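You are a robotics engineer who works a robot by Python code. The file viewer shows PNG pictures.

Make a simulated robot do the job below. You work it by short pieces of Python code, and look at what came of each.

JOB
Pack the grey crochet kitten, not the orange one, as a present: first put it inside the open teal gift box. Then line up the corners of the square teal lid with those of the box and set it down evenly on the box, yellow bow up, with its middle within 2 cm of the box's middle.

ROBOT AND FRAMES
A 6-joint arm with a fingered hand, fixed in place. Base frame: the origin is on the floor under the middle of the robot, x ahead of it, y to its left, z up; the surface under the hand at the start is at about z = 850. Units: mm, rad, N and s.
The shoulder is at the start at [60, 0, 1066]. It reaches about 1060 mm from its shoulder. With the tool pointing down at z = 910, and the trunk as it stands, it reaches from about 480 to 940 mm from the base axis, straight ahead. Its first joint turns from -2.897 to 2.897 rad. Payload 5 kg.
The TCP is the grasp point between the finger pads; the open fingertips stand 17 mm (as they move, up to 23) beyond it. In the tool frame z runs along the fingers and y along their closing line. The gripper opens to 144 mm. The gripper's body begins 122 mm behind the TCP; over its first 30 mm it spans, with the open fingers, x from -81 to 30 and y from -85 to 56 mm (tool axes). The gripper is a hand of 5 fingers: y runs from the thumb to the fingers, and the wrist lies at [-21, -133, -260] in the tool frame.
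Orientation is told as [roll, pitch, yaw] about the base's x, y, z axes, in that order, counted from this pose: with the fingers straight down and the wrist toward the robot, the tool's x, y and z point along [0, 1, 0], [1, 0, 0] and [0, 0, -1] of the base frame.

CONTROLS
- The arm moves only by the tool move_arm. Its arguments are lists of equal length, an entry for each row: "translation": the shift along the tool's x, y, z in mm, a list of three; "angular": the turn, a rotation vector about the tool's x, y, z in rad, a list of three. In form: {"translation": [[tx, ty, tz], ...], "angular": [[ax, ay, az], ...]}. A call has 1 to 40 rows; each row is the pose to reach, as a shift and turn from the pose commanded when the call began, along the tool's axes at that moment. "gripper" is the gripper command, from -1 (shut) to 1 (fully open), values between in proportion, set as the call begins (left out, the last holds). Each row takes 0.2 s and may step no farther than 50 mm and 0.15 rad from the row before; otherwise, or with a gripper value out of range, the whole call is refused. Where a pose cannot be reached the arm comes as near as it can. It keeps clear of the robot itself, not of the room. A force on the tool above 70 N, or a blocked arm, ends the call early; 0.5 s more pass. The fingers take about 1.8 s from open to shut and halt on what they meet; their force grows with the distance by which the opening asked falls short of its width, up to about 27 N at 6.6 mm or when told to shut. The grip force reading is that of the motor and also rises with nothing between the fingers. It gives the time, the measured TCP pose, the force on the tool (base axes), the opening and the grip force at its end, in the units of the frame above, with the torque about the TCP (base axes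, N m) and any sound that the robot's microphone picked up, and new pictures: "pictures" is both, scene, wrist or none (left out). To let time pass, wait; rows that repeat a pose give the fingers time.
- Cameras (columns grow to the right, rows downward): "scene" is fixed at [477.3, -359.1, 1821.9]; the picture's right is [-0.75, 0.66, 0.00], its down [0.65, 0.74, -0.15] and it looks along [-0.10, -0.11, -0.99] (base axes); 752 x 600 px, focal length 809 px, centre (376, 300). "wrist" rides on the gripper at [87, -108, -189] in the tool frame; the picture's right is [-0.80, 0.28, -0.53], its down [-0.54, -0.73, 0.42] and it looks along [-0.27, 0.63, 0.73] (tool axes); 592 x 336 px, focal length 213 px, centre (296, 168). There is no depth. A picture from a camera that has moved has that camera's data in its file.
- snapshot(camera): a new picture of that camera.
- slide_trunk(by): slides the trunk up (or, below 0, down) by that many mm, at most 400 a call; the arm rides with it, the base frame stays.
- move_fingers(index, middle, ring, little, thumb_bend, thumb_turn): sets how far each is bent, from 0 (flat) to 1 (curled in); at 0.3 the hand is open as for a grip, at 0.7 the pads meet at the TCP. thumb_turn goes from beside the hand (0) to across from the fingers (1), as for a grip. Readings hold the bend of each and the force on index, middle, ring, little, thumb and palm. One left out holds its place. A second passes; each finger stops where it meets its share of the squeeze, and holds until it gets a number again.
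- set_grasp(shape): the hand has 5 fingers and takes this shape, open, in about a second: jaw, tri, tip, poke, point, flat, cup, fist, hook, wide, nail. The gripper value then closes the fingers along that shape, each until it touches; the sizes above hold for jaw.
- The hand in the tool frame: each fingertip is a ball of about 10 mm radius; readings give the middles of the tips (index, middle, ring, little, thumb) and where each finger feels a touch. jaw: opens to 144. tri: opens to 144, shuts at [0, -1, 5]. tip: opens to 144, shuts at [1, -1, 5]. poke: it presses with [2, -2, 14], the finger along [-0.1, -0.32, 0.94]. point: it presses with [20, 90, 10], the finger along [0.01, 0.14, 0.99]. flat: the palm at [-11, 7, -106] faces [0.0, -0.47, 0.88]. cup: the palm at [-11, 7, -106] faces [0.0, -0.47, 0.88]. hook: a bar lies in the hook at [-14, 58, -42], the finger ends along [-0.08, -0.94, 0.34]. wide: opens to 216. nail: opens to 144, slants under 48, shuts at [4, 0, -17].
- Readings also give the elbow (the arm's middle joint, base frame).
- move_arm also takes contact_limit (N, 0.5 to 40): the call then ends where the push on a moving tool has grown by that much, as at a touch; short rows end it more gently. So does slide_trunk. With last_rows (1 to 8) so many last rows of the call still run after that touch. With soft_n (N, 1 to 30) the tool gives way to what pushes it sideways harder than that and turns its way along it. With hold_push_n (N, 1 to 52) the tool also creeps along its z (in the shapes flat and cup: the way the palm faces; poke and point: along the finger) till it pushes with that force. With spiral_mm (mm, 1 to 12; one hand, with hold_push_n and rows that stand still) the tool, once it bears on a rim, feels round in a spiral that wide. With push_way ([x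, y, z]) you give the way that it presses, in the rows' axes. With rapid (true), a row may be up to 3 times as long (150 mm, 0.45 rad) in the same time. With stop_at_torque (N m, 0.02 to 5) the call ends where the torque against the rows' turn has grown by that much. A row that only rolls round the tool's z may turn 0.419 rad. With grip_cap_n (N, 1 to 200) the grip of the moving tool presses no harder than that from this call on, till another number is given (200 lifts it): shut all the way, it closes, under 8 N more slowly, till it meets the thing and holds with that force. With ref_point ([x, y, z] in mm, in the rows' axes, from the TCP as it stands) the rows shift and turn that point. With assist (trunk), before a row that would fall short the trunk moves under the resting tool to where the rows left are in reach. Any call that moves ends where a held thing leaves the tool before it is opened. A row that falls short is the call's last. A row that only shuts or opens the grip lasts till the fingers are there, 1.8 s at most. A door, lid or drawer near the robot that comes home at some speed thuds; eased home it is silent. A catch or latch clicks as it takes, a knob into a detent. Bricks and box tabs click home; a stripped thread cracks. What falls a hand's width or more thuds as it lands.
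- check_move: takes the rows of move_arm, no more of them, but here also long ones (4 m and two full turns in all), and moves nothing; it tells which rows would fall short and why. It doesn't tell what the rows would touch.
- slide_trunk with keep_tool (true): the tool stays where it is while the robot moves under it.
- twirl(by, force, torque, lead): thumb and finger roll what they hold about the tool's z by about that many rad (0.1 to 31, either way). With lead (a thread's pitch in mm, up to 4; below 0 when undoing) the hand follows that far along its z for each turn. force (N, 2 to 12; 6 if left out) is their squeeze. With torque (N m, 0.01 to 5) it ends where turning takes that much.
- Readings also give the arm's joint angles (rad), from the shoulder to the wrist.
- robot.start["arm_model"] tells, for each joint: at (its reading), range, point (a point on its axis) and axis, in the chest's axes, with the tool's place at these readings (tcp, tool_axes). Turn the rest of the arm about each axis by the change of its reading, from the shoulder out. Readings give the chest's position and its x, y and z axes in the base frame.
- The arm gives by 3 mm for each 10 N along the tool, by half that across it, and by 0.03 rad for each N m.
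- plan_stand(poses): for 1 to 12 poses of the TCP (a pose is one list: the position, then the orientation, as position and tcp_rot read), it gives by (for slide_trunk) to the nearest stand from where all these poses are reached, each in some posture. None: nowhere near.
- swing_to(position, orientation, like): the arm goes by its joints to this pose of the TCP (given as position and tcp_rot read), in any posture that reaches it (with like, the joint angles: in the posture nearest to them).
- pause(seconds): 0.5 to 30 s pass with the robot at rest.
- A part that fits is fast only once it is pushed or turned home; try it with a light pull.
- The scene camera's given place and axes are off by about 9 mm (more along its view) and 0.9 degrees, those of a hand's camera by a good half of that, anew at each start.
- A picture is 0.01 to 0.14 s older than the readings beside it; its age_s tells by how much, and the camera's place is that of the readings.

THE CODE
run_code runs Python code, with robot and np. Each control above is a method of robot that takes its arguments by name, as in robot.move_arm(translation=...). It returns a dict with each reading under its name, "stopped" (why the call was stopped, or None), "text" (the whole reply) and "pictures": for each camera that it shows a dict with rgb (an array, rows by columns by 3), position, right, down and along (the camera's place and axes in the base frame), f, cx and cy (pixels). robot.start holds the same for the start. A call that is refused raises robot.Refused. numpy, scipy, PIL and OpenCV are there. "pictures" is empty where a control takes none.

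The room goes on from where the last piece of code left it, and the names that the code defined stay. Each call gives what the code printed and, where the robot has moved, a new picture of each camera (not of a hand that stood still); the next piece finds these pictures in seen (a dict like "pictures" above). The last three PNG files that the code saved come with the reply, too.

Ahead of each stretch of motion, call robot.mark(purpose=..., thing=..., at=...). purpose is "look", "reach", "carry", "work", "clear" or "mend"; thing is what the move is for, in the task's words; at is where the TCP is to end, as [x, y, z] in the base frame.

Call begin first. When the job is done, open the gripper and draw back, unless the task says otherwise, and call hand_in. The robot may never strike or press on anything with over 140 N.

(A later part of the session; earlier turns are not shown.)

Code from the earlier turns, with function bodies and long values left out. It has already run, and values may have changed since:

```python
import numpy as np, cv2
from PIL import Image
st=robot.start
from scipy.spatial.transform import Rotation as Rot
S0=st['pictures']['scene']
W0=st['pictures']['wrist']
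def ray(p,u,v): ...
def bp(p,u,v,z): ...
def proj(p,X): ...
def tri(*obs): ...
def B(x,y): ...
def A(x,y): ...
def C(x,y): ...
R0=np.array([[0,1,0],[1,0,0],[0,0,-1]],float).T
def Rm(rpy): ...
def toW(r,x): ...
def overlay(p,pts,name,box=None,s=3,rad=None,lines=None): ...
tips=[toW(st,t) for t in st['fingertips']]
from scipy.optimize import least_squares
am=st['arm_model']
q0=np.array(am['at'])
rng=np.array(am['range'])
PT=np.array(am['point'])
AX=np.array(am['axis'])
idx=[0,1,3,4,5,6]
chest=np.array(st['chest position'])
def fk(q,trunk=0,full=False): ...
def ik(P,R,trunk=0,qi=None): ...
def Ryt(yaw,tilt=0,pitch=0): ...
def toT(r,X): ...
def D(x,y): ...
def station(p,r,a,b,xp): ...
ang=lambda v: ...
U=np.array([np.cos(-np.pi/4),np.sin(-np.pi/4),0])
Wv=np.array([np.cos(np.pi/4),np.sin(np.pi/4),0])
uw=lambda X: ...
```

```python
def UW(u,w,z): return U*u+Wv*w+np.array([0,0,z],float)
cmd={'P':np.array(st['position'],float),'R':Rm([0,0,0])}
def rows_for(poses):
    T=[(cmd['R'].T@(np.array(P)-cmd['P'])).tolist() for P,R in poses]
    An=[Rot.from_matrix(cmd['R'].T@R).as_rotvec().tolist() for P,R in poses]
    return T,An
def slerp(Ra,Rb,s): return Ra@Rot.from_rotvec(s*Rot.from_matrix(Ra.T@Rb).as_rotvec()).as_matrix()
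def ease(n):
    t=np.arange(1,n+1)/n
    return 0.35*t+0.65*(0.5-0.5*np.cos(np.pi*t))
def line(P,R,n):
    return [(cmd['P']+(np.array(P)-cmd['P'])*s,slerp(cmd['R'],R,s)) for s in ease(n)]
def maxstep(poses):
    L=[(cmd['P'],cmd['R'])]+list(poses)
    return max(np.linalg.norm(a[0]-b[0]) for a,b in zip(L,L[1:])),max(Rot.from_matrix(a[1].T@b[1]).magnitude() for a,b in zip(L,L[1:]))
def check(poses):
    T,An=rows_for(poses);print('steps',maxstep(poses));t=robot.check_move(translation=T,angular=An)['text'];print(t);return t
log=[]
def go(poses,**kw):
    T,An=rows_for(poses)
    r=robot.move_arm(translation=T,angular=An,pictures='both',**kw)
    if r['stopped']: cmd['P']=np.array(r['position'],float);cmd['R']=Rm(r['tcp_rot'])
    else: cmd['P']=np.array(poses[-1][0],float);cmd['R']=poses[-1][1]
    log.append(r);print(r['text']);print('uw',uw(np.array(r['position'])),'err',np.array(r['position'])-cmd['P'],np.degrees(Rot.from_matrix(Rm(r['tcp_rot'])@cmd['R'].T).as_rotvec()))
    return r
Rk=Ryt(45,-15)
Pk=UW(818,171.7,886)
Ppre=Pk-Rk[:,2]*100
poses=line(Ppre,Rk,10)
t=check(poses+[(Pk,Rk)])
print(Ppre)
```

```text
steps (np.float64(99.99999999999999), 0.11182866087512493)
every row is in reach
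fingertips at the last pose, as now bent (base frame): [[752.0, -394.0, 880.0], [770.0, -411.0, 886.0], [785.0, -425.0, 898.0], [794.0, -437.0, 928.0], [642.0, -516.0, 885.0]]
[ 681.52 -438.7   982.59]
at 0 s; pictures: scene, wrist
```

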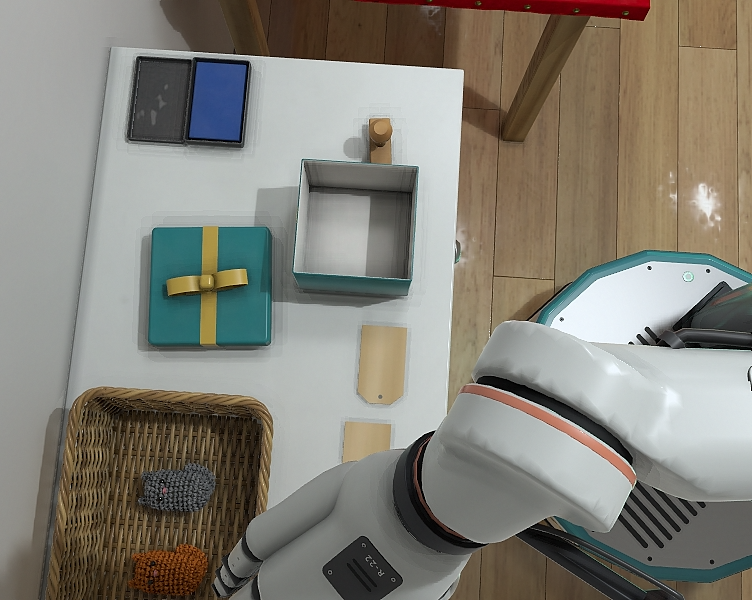

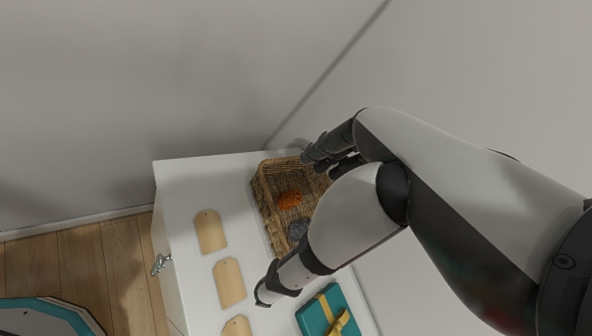

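```python
def avg(cam,n=6):
    ps=[robot.snapshot(camera=cam)['pictures'][cam] for _ in range(n)]
    p=dict(ps[-1]);p['rgb']=np.mean([q['rgb'].astype(float) for q in ps],0).round().astype(np.uint8);return p
S0=avg('scene');W0=avg('wrist')
robot.mark(purpose='reach',thing='grey crochet kitten',at=Pk.round().tolist())
r=robot.set_grasp(shape='tri');print(r['fingertips'])
r1=go(poses,gripper=-0.05)
S1=avg('scene');W1=avg('wrist')
tips=[toW(r1,t) for t in r1['fingertips']]
overlay(W1,tips+[Pk],'a.png',None,3,10)
overlay(S1,tips,'b.png',(40,330,340,600),4,10)
```

```text
[[11.7, 81.3, 5.4], [-12.8, 82.1, 6.3], [-35.9, -9.7, -76.4], [-51.8, -13.1, -79.9], [-0.2, -83.0, 3.3]]
time: 4.2
position: [683.4, -439.1, 985.8]
tcp_rot: [-0.259, 0.0, 0.786]
force: [0.2, -0.7, -0.1]
wrist_torque: [-0.01, -0.03, 0.0]
opening: 68.6
grasp_force: 0.1
shape: tri
bend: [0.51, 0.51, 0.95, 0.96, 0.51, 1.0]
finger forces: [0.0, 0.1, 0.1, 0.0, 0.0, 0.0]
fingertips: [[12.0, 44.6, 5.3], [-12.7, 43.6, 4.9], [-35.0, -10.2, -78.5], [-51.8, -12.1, -88.3], [0.1, -45.2, 3.8]]
joint angles: [0.791, 0.85, 0.0, 0.881, 0.267, 1.473, -2.264]
elbow: [267.9, -207.6, 1269.2]
joints allow a turn about the tool's z of: [1.047, -0.175]
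trunk travel left (down, up): [-475.0, 115.0]
chest position: [1.5, -1.7, 1066.5]
chest axes: [[1.0, 0.0, -0.0012], [0.0, 1.0, 0.0011], [0.0012, -0.0011, 1.0]]
uw [793.73 172.75 985.8 ] err [ 1.88 -0.4   3.21] [0.11 0.11 0.03]
at 4 s; pictures: scene, wrist, a.png, b.png
```

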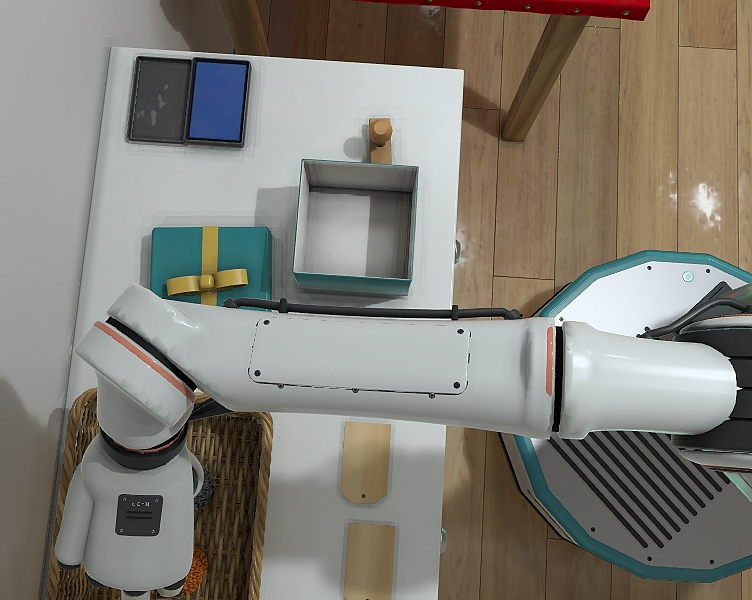

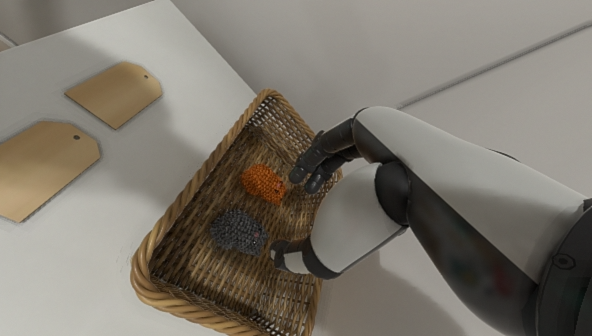

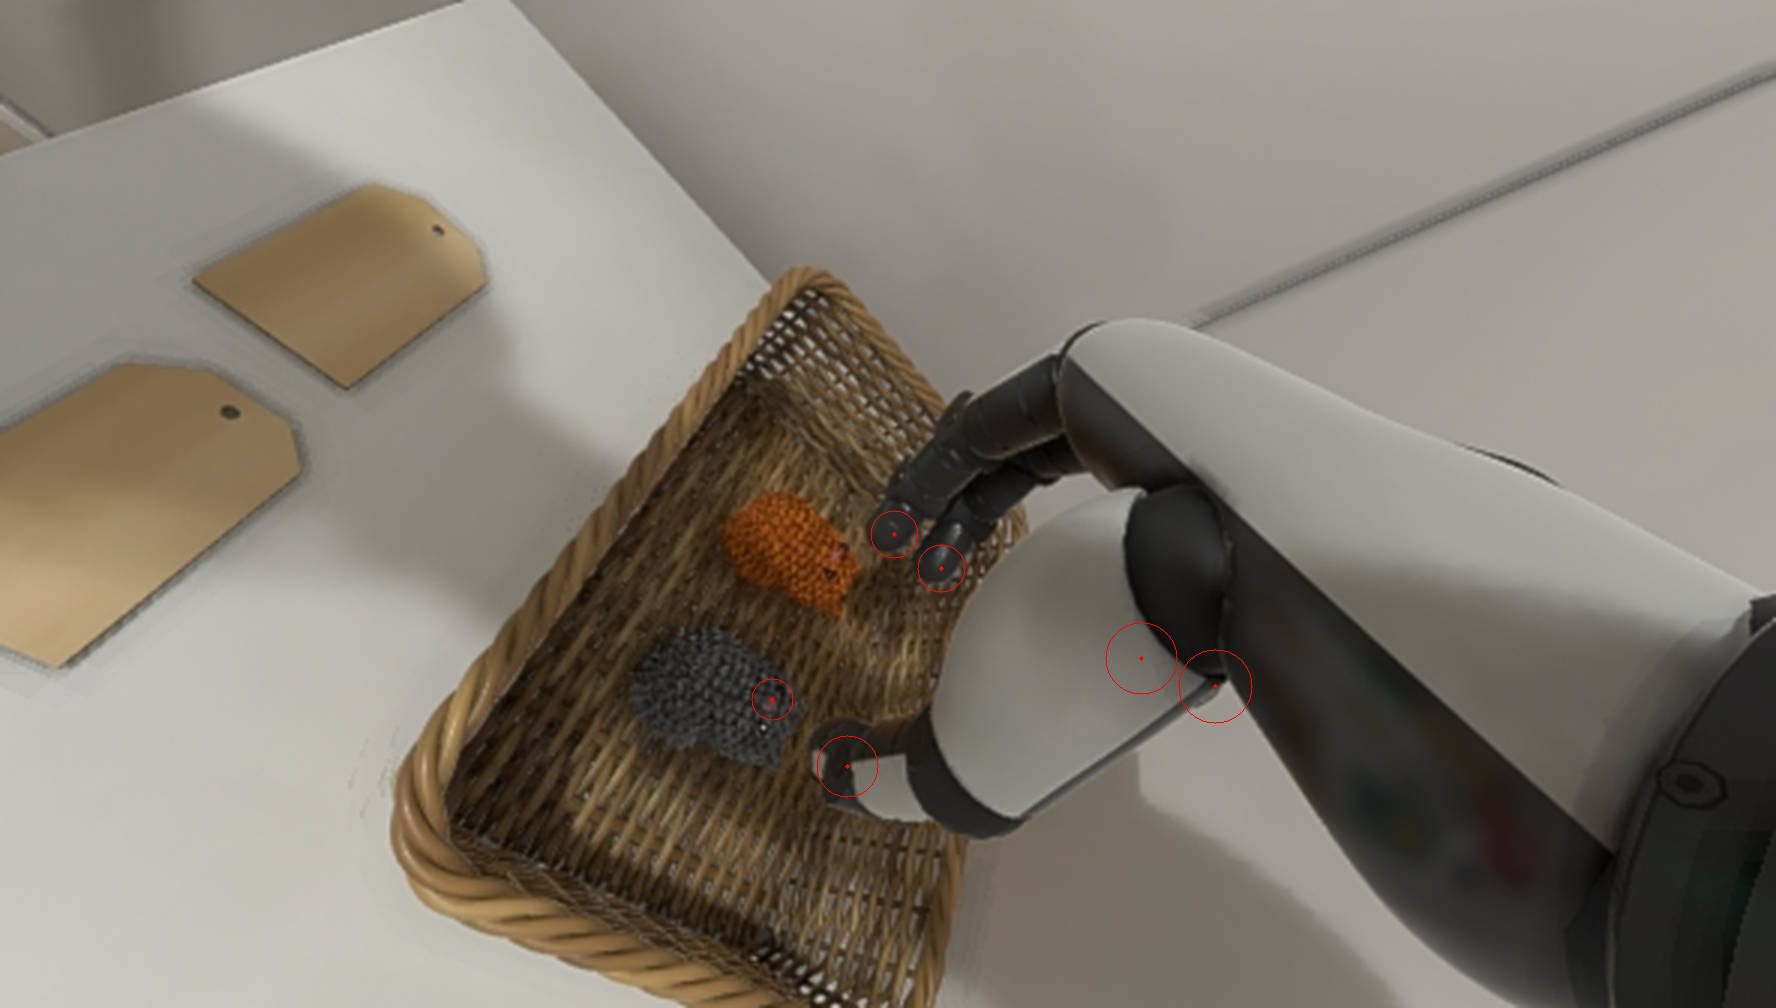

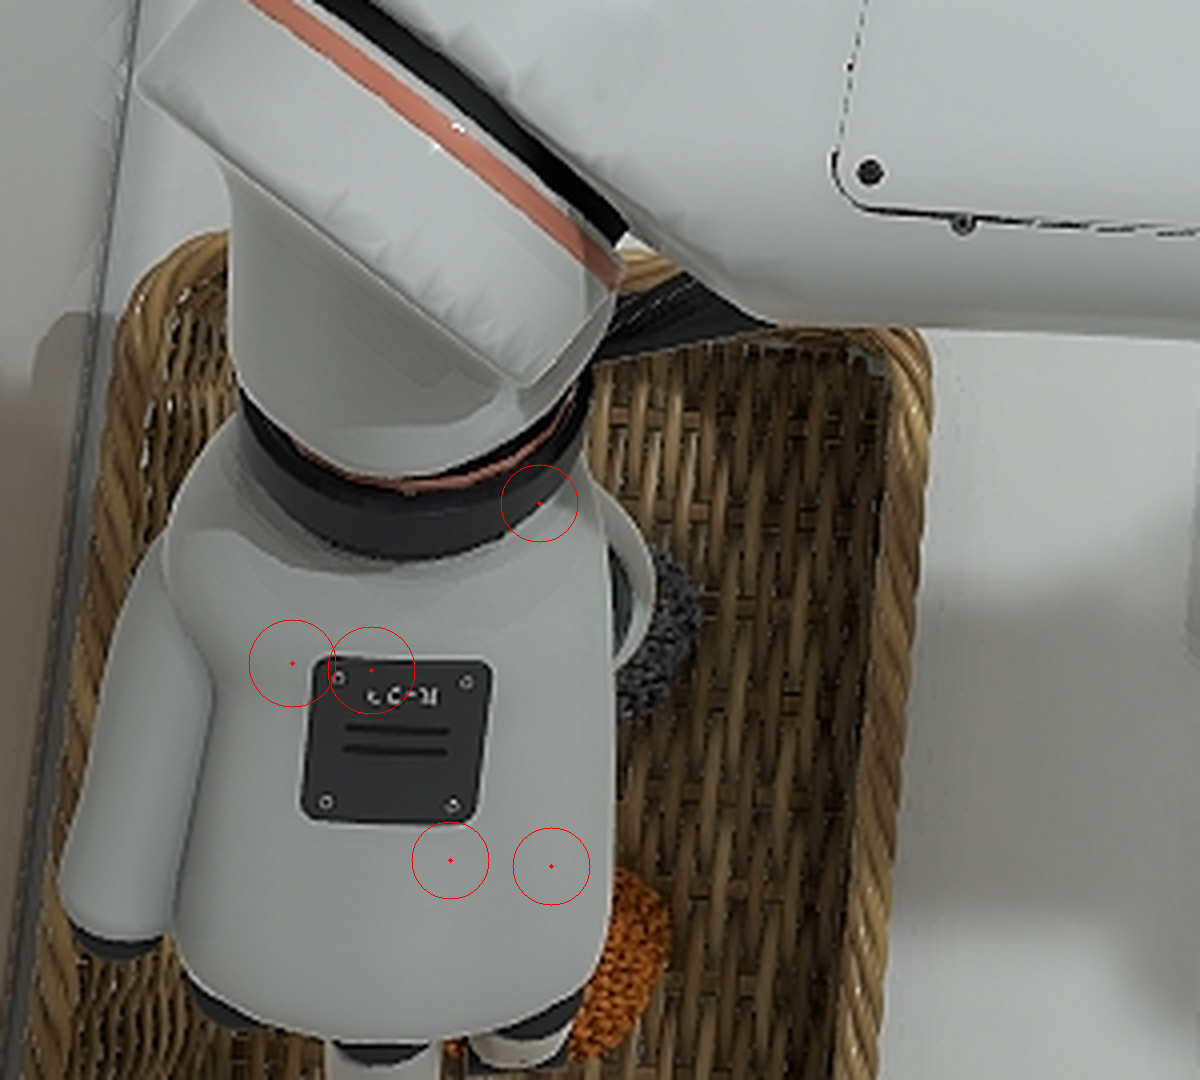

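```python
def crop(p,box,s,gain=1.0,grid=10):
    x0,y0,x1,y1=box
    I=np.array(Image.fromarray(p['rgb'][y0:y1,x0:x1]).resize(((x1-x0)*s,(y1-y0)*s),Image.BICUBIC)).astype(float)
    I=np.clip(I*gain,0,255).astype(np.uint8).copy()
    for x in range((x0+grid-1)//grid*grid,x1,grid):
        X=int((x-x0+.5)*s);cv2.line(I,(X,0),(X,8),(255,0,0),1);cv2.putText(I,str(x),(X-12,20),0,0.4,(255,0,0),1)
    for y in range((y0+grid-1)//grid*grid,y1,grid):
        Y=int((y-y0+.5)*s);cv2.line(I,(0,Y),(8,Y),(255,0,0),1);cv2.putText(I,str(y),(10,Y+4),0,0.4,(255,0,0),1)
    return I
def save(I,n): Image.fromarray(I).save(n)
save(crop(W1,(200,150,330,280),9,1.8),'a.png')
save(crop(S0,(120,450,230,600),8,1.4),'b.png')
save(crop(W0,(140,140,380,336),6,1.1),'c.png')
```

```text
at 4 s; pictures: a.png, b.png, c.png
```

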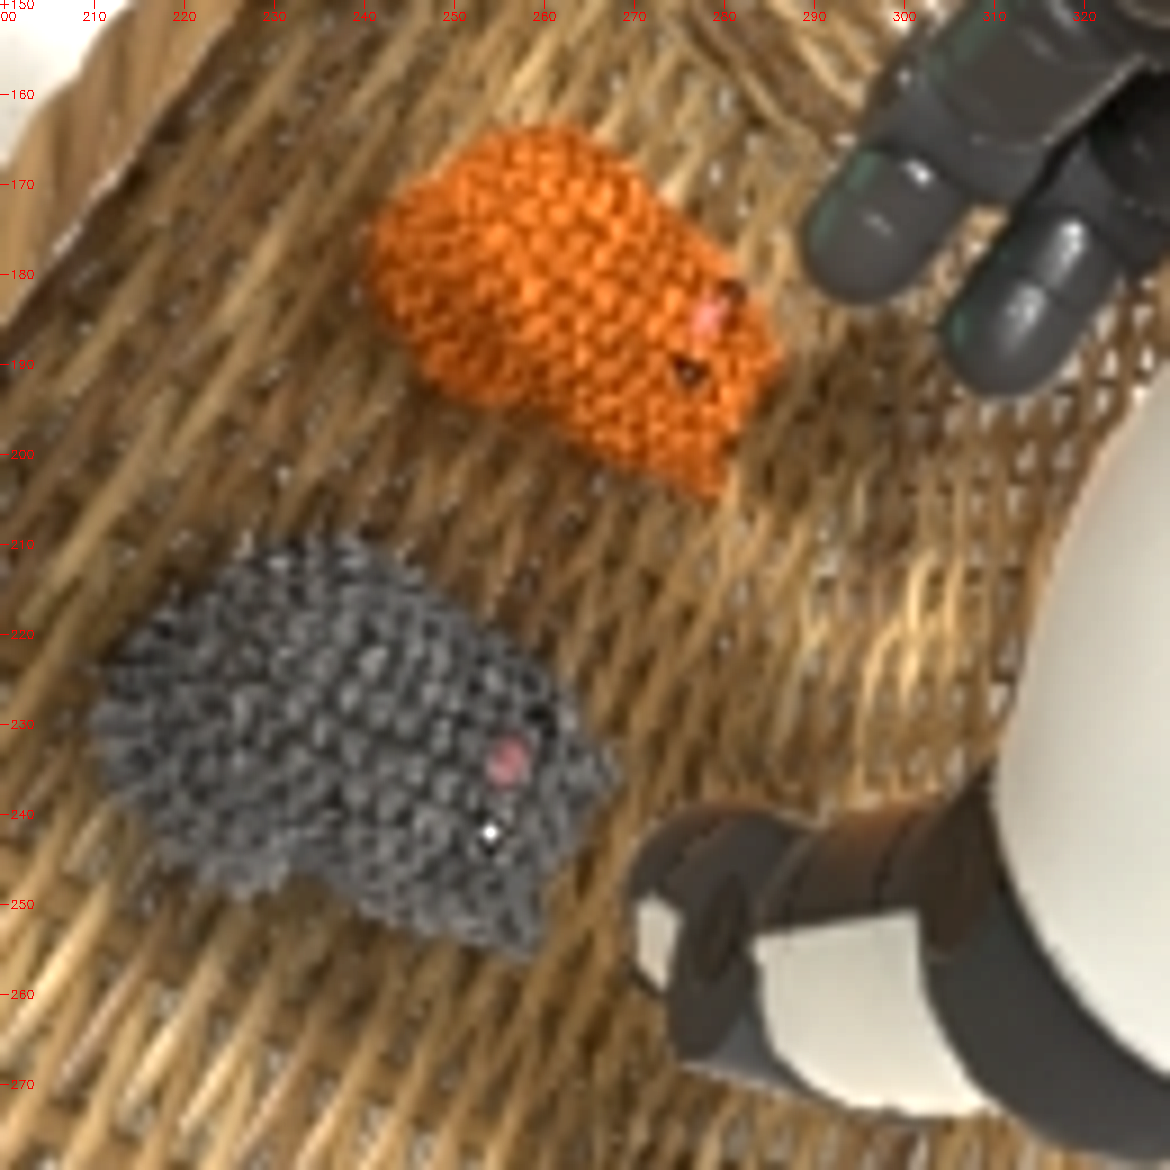

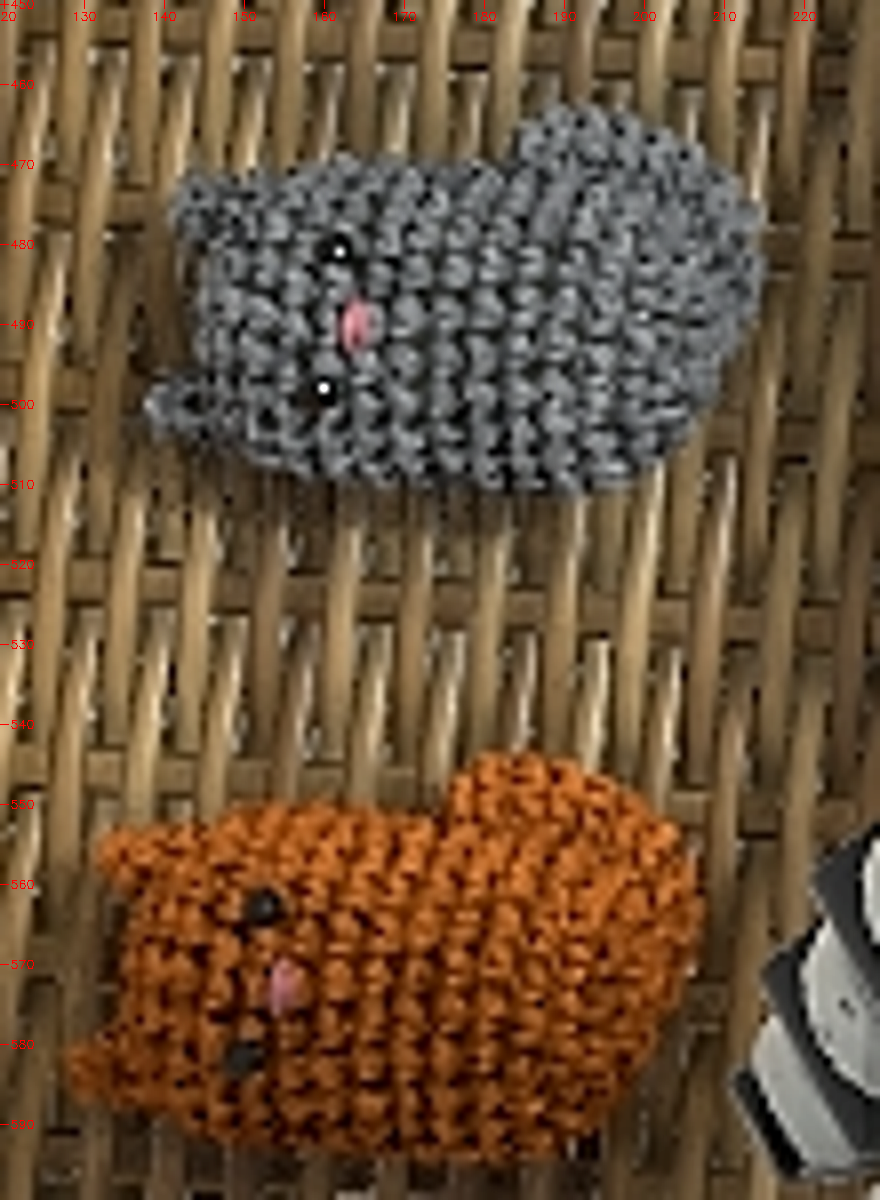

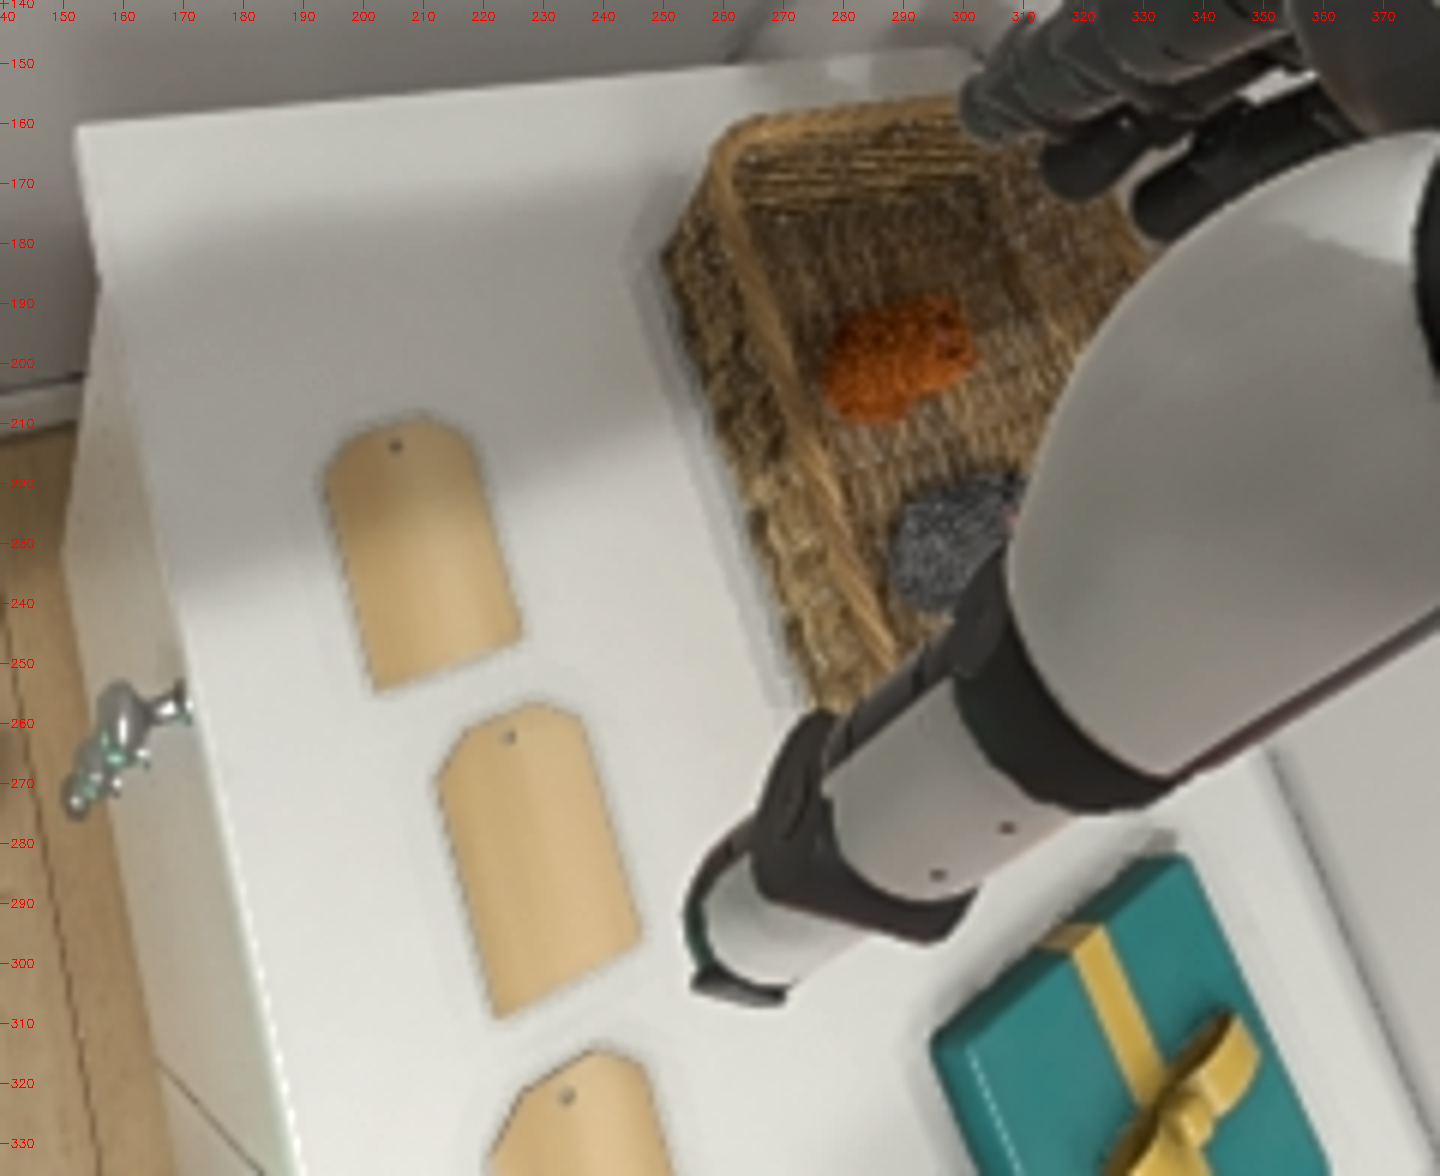

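```python
save(crop(S1,(325,410,415,600),6,1.1),'a.png')
save(crop(W1,(0,50,180,230),6,1.2),'b.png')
save(crop(S0,(340,310,430,470),7,1.0),'c.png')
```

```text
at 4 s; pictures: a.png, b.png, c.png
```

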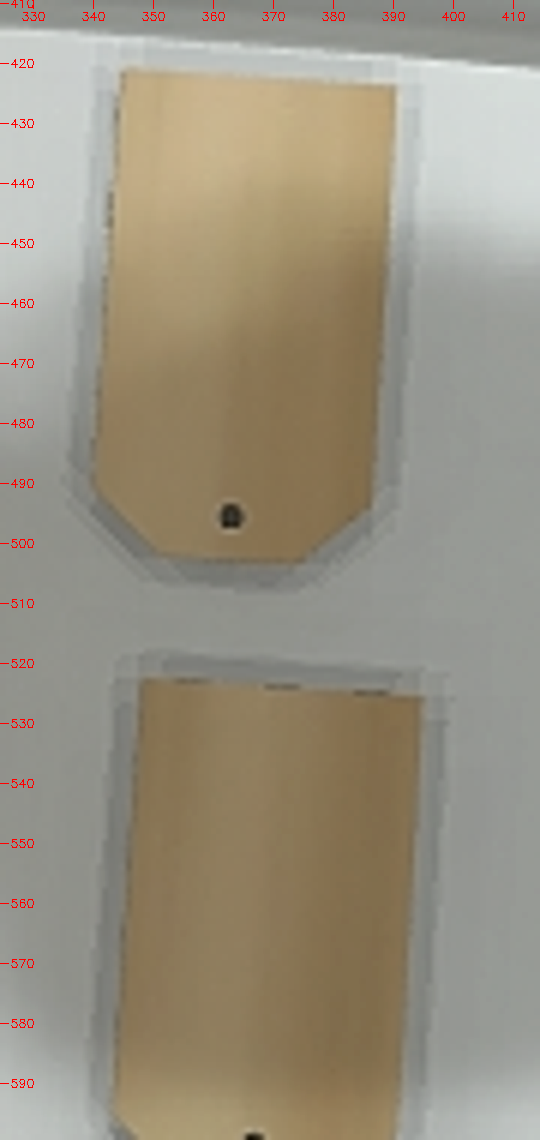

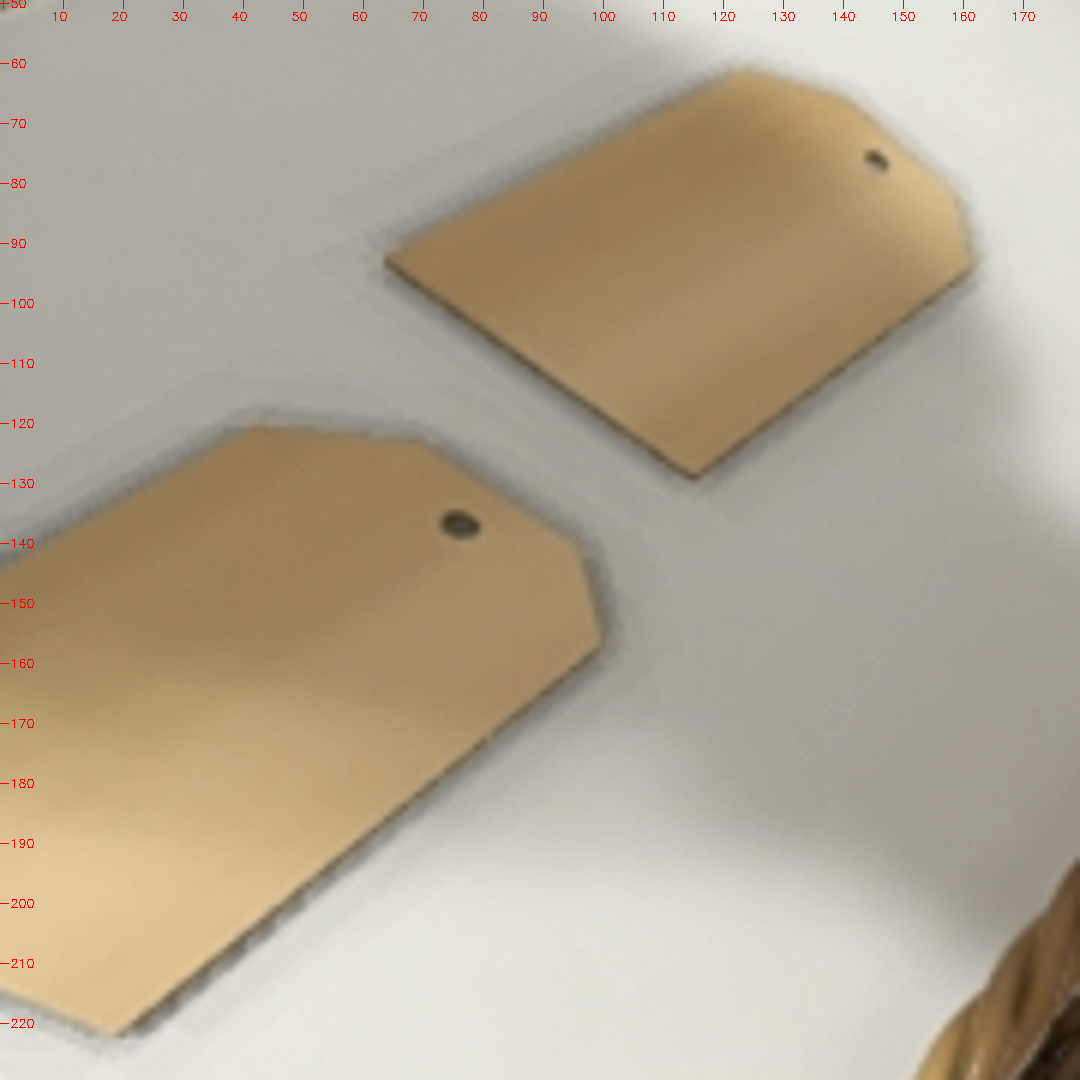

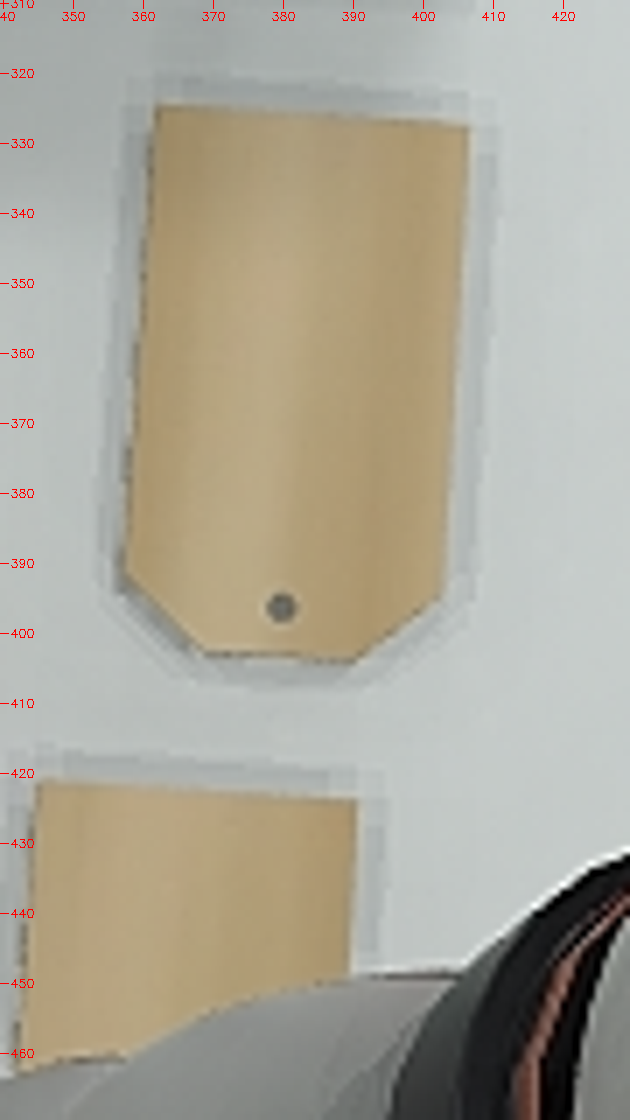

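```python
def cc(o,s): return lambda x,y:(o[0]+x/s,o[1]+y/s)
views={'S':(S0,None),'W0':(W0,st),'W1':(W1,r1)}
obs=[]  # (view, point, (u,v), sigma, reading for tool-fixed points)
def add(view,f,d,sig=0.4,r=None):
    for k,v in d.items(): obs.append((view,k,f(*v),sig,r))
add('S',cc((325,410),6),{'t2a':(122,71),'t2b':(396,87),'t2h':(231,516),'t3a':(140,678),'t3b':(423,698),'t3h':(254,1143)})
add('S',cc((340,310),7),{'t1h':(282,607)})
add('W1',cc((0,50),6),{'t2h':(460,525),'t2a':(115,1037),'t3a':(694,478),'t3b':(384,260),'t3h':(876,161)})
add('W0',cc((140,140),6),{'t3h':(396,446),'t3b':(376,693),'t3a':(523,637),'t2h':(510,737),'t2b':(497,1020),'t2a':(642,941),'t1h':(567,1097)})
add('W0',cc((140,140),6),{'on':(942,337),'gn':(1015,518)},0.7)
add('W1',cc((200,150),9),{'gn':(507,762),'ge1':(490,838),'ge2':(540,715),'on':(707,316),'oe1':(688,372),'oe2':(733,292)},0.5)
add('S',cc((120,450),8),{'gn':(354,324),'ge1':(338,250),'ge2':(322,392),'on':(284,986),'oe1':(264,906),'oe2':(243,1058)},0.5)
add('S',cc((180,400),4),{'Ts1':(735,580),'Ts2':(853,719),'Ts3':(600,689)},0.6,st)
add('S',cc((40,330),4),{'Ts1':(338,678),'Ts2':(467,682),'Ts3':(326,802)},0.6,r1)
known=[('W1',toW(r1,r1['fingertips'][0]),cc((200,150),9)(862,243),1.0),('W1',toW(r1,r1['fingertips'][1]),cc((200,150),9)(1002,336),1.0)]
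planar=['t2a','t2b','t2h','t3a','t3b','t3h','t1h']
def corr(p,e,r=None):
    M=np.array([p['right'],p['down'],p['along']]).T
    q=dict(p);q['position']=np.array(p['position'])+M@e[:3]
    M2=M@Rot.from_rotvec(e[3:6]).as_matrix();q['right'],q['down'],q['along']=M2.T;return q
X0={}
def BA(verbose=True):
    global eS,eW,XP,zt
    names=sorted({o[1] for o in obs})
    for n in names:
        if n not in X0:
            if n[0]=='T': X0[n]=np.array([-20.,-10,-150])
            else: X0[n]=tri(*[(views[o[0]][0],*o[2]) for o in obs if o[1]==n])[0]
    def res(x):
        cams={k:corr(v[0],x[:6] if k[0]=='S' else x[6:12]) for k,v in views.items()}
        P=dict(zip(names,x[13:].reshape(-1,3)));out=[]
        for v,n,uv,s,r in obs:
            X=toW(r,P[n]) if n[0]=='T' else P[n]
            out+=list((proj(cams[v],X)-uv)/s)
        for v,X,uv,s in known: out+=list((proj(cams[v],X)-uv)/s)
        out+=[(P[n][2]-x[12])/0.3 for n in planar]
        out+=list(x[:3]/[5,5,8])+list(x[3:6]/0.01)+list(x[6:9]/3.5)+list(x[9:12]/0.006)+[(x[12]-852)/8]
        return np.array(out)
    s=least_squares(res,np.r_[np.zeros(12),852,np.concatenate([X0[n] for n in names])],x_scale='jac')
    x=s.x;eS,eW,zt=x[:6],x[6:12],x[12];XP=dict(zip(names,x[13:].reshape(-1,3)))
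    sd=np.sqrt(np.diag(np.linalg.inv(s.jac.T@s.jac)))
    print('cost',2*s.cost,len(s.fun)-len(x),'eS',eS[:3],np.degrees(eS[3:]),'eW',eW[:3],np.degrees(eW[3:]),'zt',zt,sd[12])
    if verbose:
        for i,n in enumerate(names): print(n,XP[n] if n[0]=='T' else uw(XP[n]),sd[13+3*i:16+3*i])
    for i,o in enumerate(obs):
        e=s.fun[2*i:2*i+2]
        if np.linalg.norm(e)>2: print('  res',o[0],o[1],e*o[3])
    print('known res',s.fun[2*len(obs):2*len(obs)+2*len(known)])
BA()
```

```text
cost 16.274860820190234 41 eS [ 2.65 -0.47 11.38] [ 0.36  0.24 -0.11] eW [ 3.1   1.54 -4.9 ] [ 0.13 -0.31 -0.03] zt 852.3768381982023 1.9060393252885466
Ts1 [ -30.03  -25.86 -179.89] [ 1.14  1.39 17.38]
Ts2 [  -5.83  -26.08 -180.53] [ 1.25  1.34 15.45]
Ts3 [ -30.     -0.64 -165.65] [ 1.07  1.68 17.21]
ge1 [816.93 152.28 895.25] [2.21 1.14 3.12]
ge2 [816.6  171.74 895.77] [2.19 1.07 3.03]
gn [812.67 161.83 898.61] [2.12 1.09 2.9 ]
oe1 [817.27 240.1  894.68] [2.15 0.93 2.87]
oe2 [817.79 259.57 896.19] [2.14 0.91 2.84]
on [812.64 249.25 899.15] [2.07 0.9  2.75]
t1h [582.29  41.82 852.38] [2.16 1.77 1.93]
t2a [621.02  73.41 852.35] [2.02 1.51 1.93]
t2b [567.51  73.36 852.36] [2.08 1.7  1.93]
t2h [594.15 156.96 852.44] [1.81 1.41 1.92]
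t3a [609.15 188.12 852.36] [1.72 1.32 1.92]
t3b [555.36 188.09 852.31] [1.8  1.51 1.91]
t3h [581.73 271.72 852.44] [1.64 1.37 1.92]
known res [ 0.33 -0.14  0.42  0.47]
at 4 s; pictures: none, as the robot has not moved
```

```python
Sc=corr(S0,eS);W1c=corr(W1,eW);W0c=corr(W0,eW)
f=cc((120,450),8)
for nm,q in (('ear1',(172,205)),('ear2',(145,405)),('top',(197,310)),('s1',(340,158)),('s1',(480,165)),('s2',(340,482)),('s2',(480,488)),('s2',(600,492)),('tail',(580,105)),('tail0',(510,150)),('bottom',(765,240)),('o',(300,803)),('otail',(510,752))):
    print(nm,uw(bp(Sc,*f(*q),877)))
g=cc((120,100),4)
for z in (940,945,950,955):
    P=[bp(Sc,*g(*q),z) for q in [(728,236),(1196,266),(1167,720),(692,689)]]
    print(z,[uw(a) for a in P])
print('bottom',uw(bp(Sc,*g(718,755),851)),uw(bp(Sc,*g(1150,782),851)))
E=cc((0,0),3)
for nm,a,b in (('IP',(850,722),(835,808)),('prox',(885,722),(880,818)),('MCP',(930,705),(990,838)),('meta',(965,600),(1120,755)),('CMC',(1145,490),(1222,680))):
    print('thumb',nm,[station(W1c,r1,E(*a),E(*b),xp) for xp in (0,4,8)])
for nm,a,b in (('DIP',(897,470),(940,518)),('PIP',(958,398),(998,465)),('prox',(1025,370),(1045,440))):
    print('index',nm,[station(W1c,r1,E(*a),E(*b),xp) for xp in (13,16,19)])
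save(crop(W1,(260,90,430,290),6,1.8),'a.png')
```

```text
ear1 [845.36 149.13 877.  ]
ear2 [846.03 176.71 877.  ]
top [840.22 163.27 877.  ]
s1 [822.45 141.08 877.  ]
s1 [802.65 140.73 877.  ]
s2 [817.61 185.34 877.  ]
s2 [797.98 184.85 877.  ]
s2 [781.16 184.27 877.  ]
tail [789.43 131.51 877.  ]
tail0 [798.64 138.38 877.  ]
bottom [761.51 148.36 877.  ]
o [818.44 228.89 877.  ]
otail [790.05 220.13 877.  ]
940 [array([ 687.95, -213.05,  940.  ]), array([ 556.54, -213.3 ,  940.  ]), array([556.88, -83.68, 940.  ]), array([687.25, -83.47, 940.  ])]
945 [array([ 687.39, -211.36,  945.  ]), array([ 556.72, -211.61,  945.  ]), array([557.07, -82.73, 945.  ]), array([686.69, -82.52, 945.  ])]
950 [array([ 686.82, -209.67,  950.  ]), array([ 556.91, -209.92,  950.  ]), array([557.25, -81.79, 950.  ]), array([686.12, -81.58, 950.  ])]
955 [array([ 686.25, -207.98,  955.  ]), array([ 557.1 , -208.23,  955.  ]), array([557.44, -80.84, 955.  ]), array([685.56, -80.63, 955.  ])]
bottom [687.81 -80.67 851.  ] [557.57 -81.26 851.  ]
thumb IP [(array([  0.  , -48.18,   0.64]), np.float64(12.8133872376913)), (array([  4.  , -51.09,  -8.2 ]), np.float64(12.224012895227142)), (array([  8.  , -54.  , -17.04]), np.float64(11.634638552762986))]
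thumb prox [(array([  0.  , -52.99, -26.26]), np.float64(12.52079576814378)), (array([  4.  , -55.68, -33.86]), np.float64(11.944879686307846)), (array([  8.  , -58.37, -41.46]), np.float64(11.368963604471912))]
thumb MCP [(array([  0.  , -57.49, -63.07]), np.float64(15.764553802629527)), (array([  4.  , -59.97, -68.98]), np.float64(15.039435349615406)), (array([  8.  , -62.45, -74.89]), np.float64(14.314316896601284))]
thumb meta [(array([  0.  , -38.09, -85.93]), np.float64(23.303681346570976)), (array([  4.  , -41.46, -90.78]), np.float64(22.231787426887625)), (array([  8.  , -44.83, -95.64]), np.float64(21.15989350720428))]
thumb CMC [(array([   0.  ,  -27.69, -123.81]), np.float64(19.146350743961605)), (array([   4.  ,  -31.54, -126.93]), np.float64(18.265680576816663)), (array([   8.  ,  -35.39, -130.04]), np.float64(17.385010409671718))]
index DIP [(array([ 13.  ,  53.02, -14.09]), np.float64(12.708818275377494)), (array([ 16.  ,  46.35, -21.29]), np.float64(12.193335665953201)), (array([ 19.  ,  39.68, -28.49]), np.float64(11.677853056528908))]
index PIP [(array([ 13.  ,  64.82, -47.51]), np.float64(14.334805307131013)), (array([ 16.  ,  57.67, -53.35]), np.float64(13.753371008111609)), (array([ 19.  ,  50.52, -59.19]), np.float64(13.171936709092208))]
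index prox [(array([ 13.  ,  52.47, -80.05]), np.float64(11.545522062350718)), (array([ 16.  ,  45.82, -84.57]), np.float64(11.07722393180014)), (array([ 19.  ,  39.17, -89.1 ]), np.float64(10.608925801249564))]
at 4 s; pictures: a.png
```

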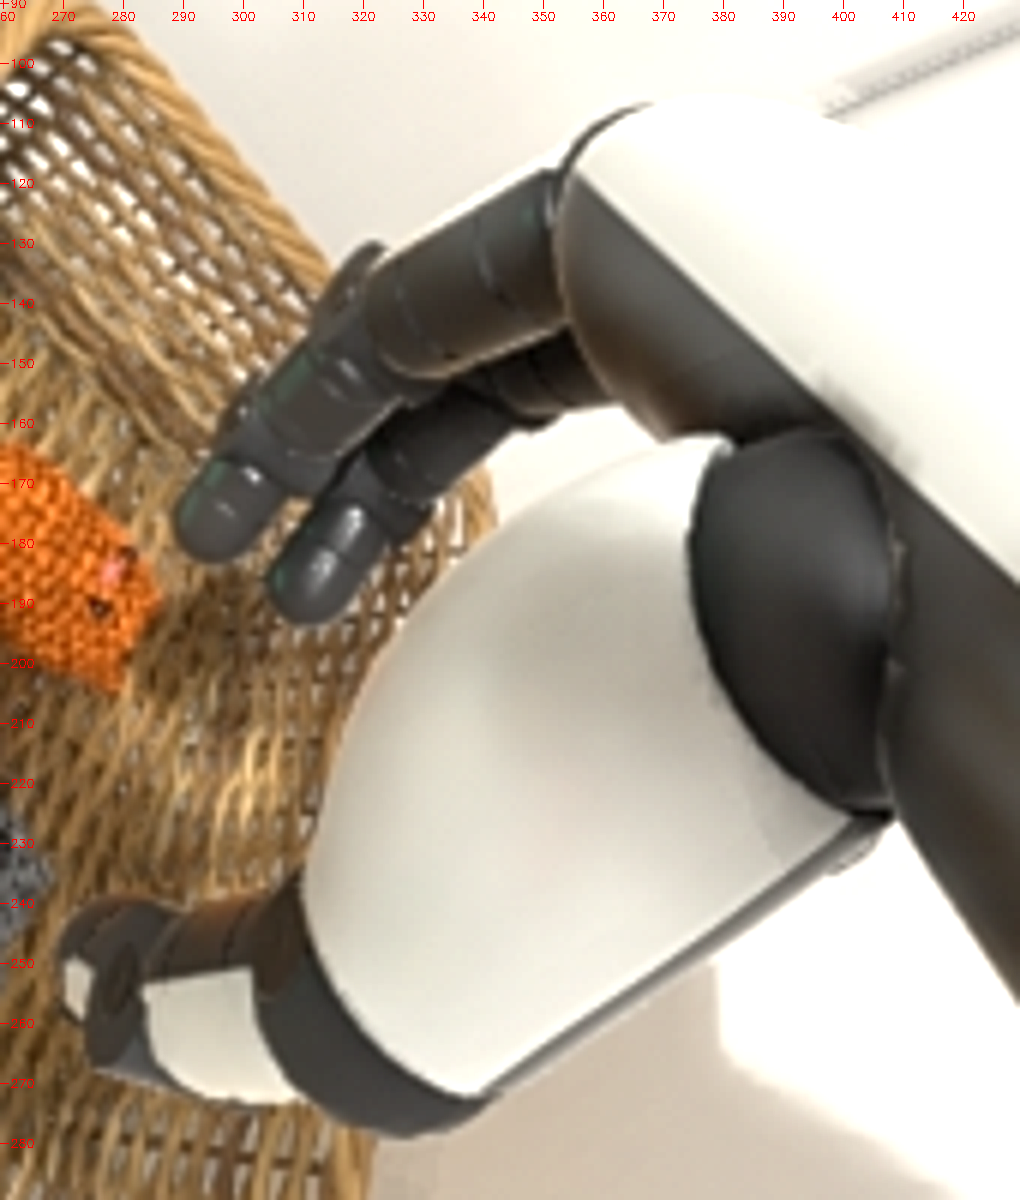

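```python
def resync(r): cmd['P']=np.array(r['position'],float)
resync(r1)
Pk=UW(809,163,880)
robot.mark(purpose='reach',thing='grey crochet kitten',at=Pk.round().tolist())
poses=line(UW(806,163,918),Rk,5)
r2=go(poses,gripper=-0.14)
W2=avg('wrist');S2=avg('scene')
save(crop(W2,(200,130,350,290),7,1.8),'a.png')
W2c=corr(W2,eW)
overlay(W2c,[XP[k] for k in ('gn','ge1','ge2','on','oe1','oe2','t2h','t3h','t3a','t3b')],'b.png',None,3)
```

```text
time: 5.5
position: [683.8, -454.3, 917.3]
tcp_rot: [-0.256, -0.002, 0.783]
force: [-0.1, -0.4, 0.6]
wrist_torque: [0.0, 0.01, 0.0]
opening: 60.1
grasp_force: 0.0
shape: tri
bend: [0.53, 0.53, 0.95, 0.96, 0.53, 1.0]
finger forces: [0.1, 0.1, 0.0, 0.1, 0.0, 0.1]
fingertips: [[12.7, 41.2, 6.8], [-12.6, 39.9, 6.3], [-35.0, -10.2, -78.5], [-51.8, -12.1, -88.3], [0.3, -42.2, 4.7]]
joint angles: [0.805, 0.937, 0.0, 0.897, 0.325, 1.386, -2.314]
elbow: [271.2, -221.9, 1242.0]
joints allow a turn about the tool's z of: [1.222, -0.349]
trunk travel left (down, up): [-475.0, 115.0]
chest position: [1.6, -1.8, 1066.6]
chest axes: [[1.0, 0.0, -0.0013], [0.0, 1.0, 0.0012], [0.0013, -0.0012, 1.0]]
uw [804.76 162.28 917.3 ] err [-1.39  0.37 -0.7 ] [ 0.32  0.15 -0.14]
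at 6 s; pictures: scene, wrist, a.png, b.png
```

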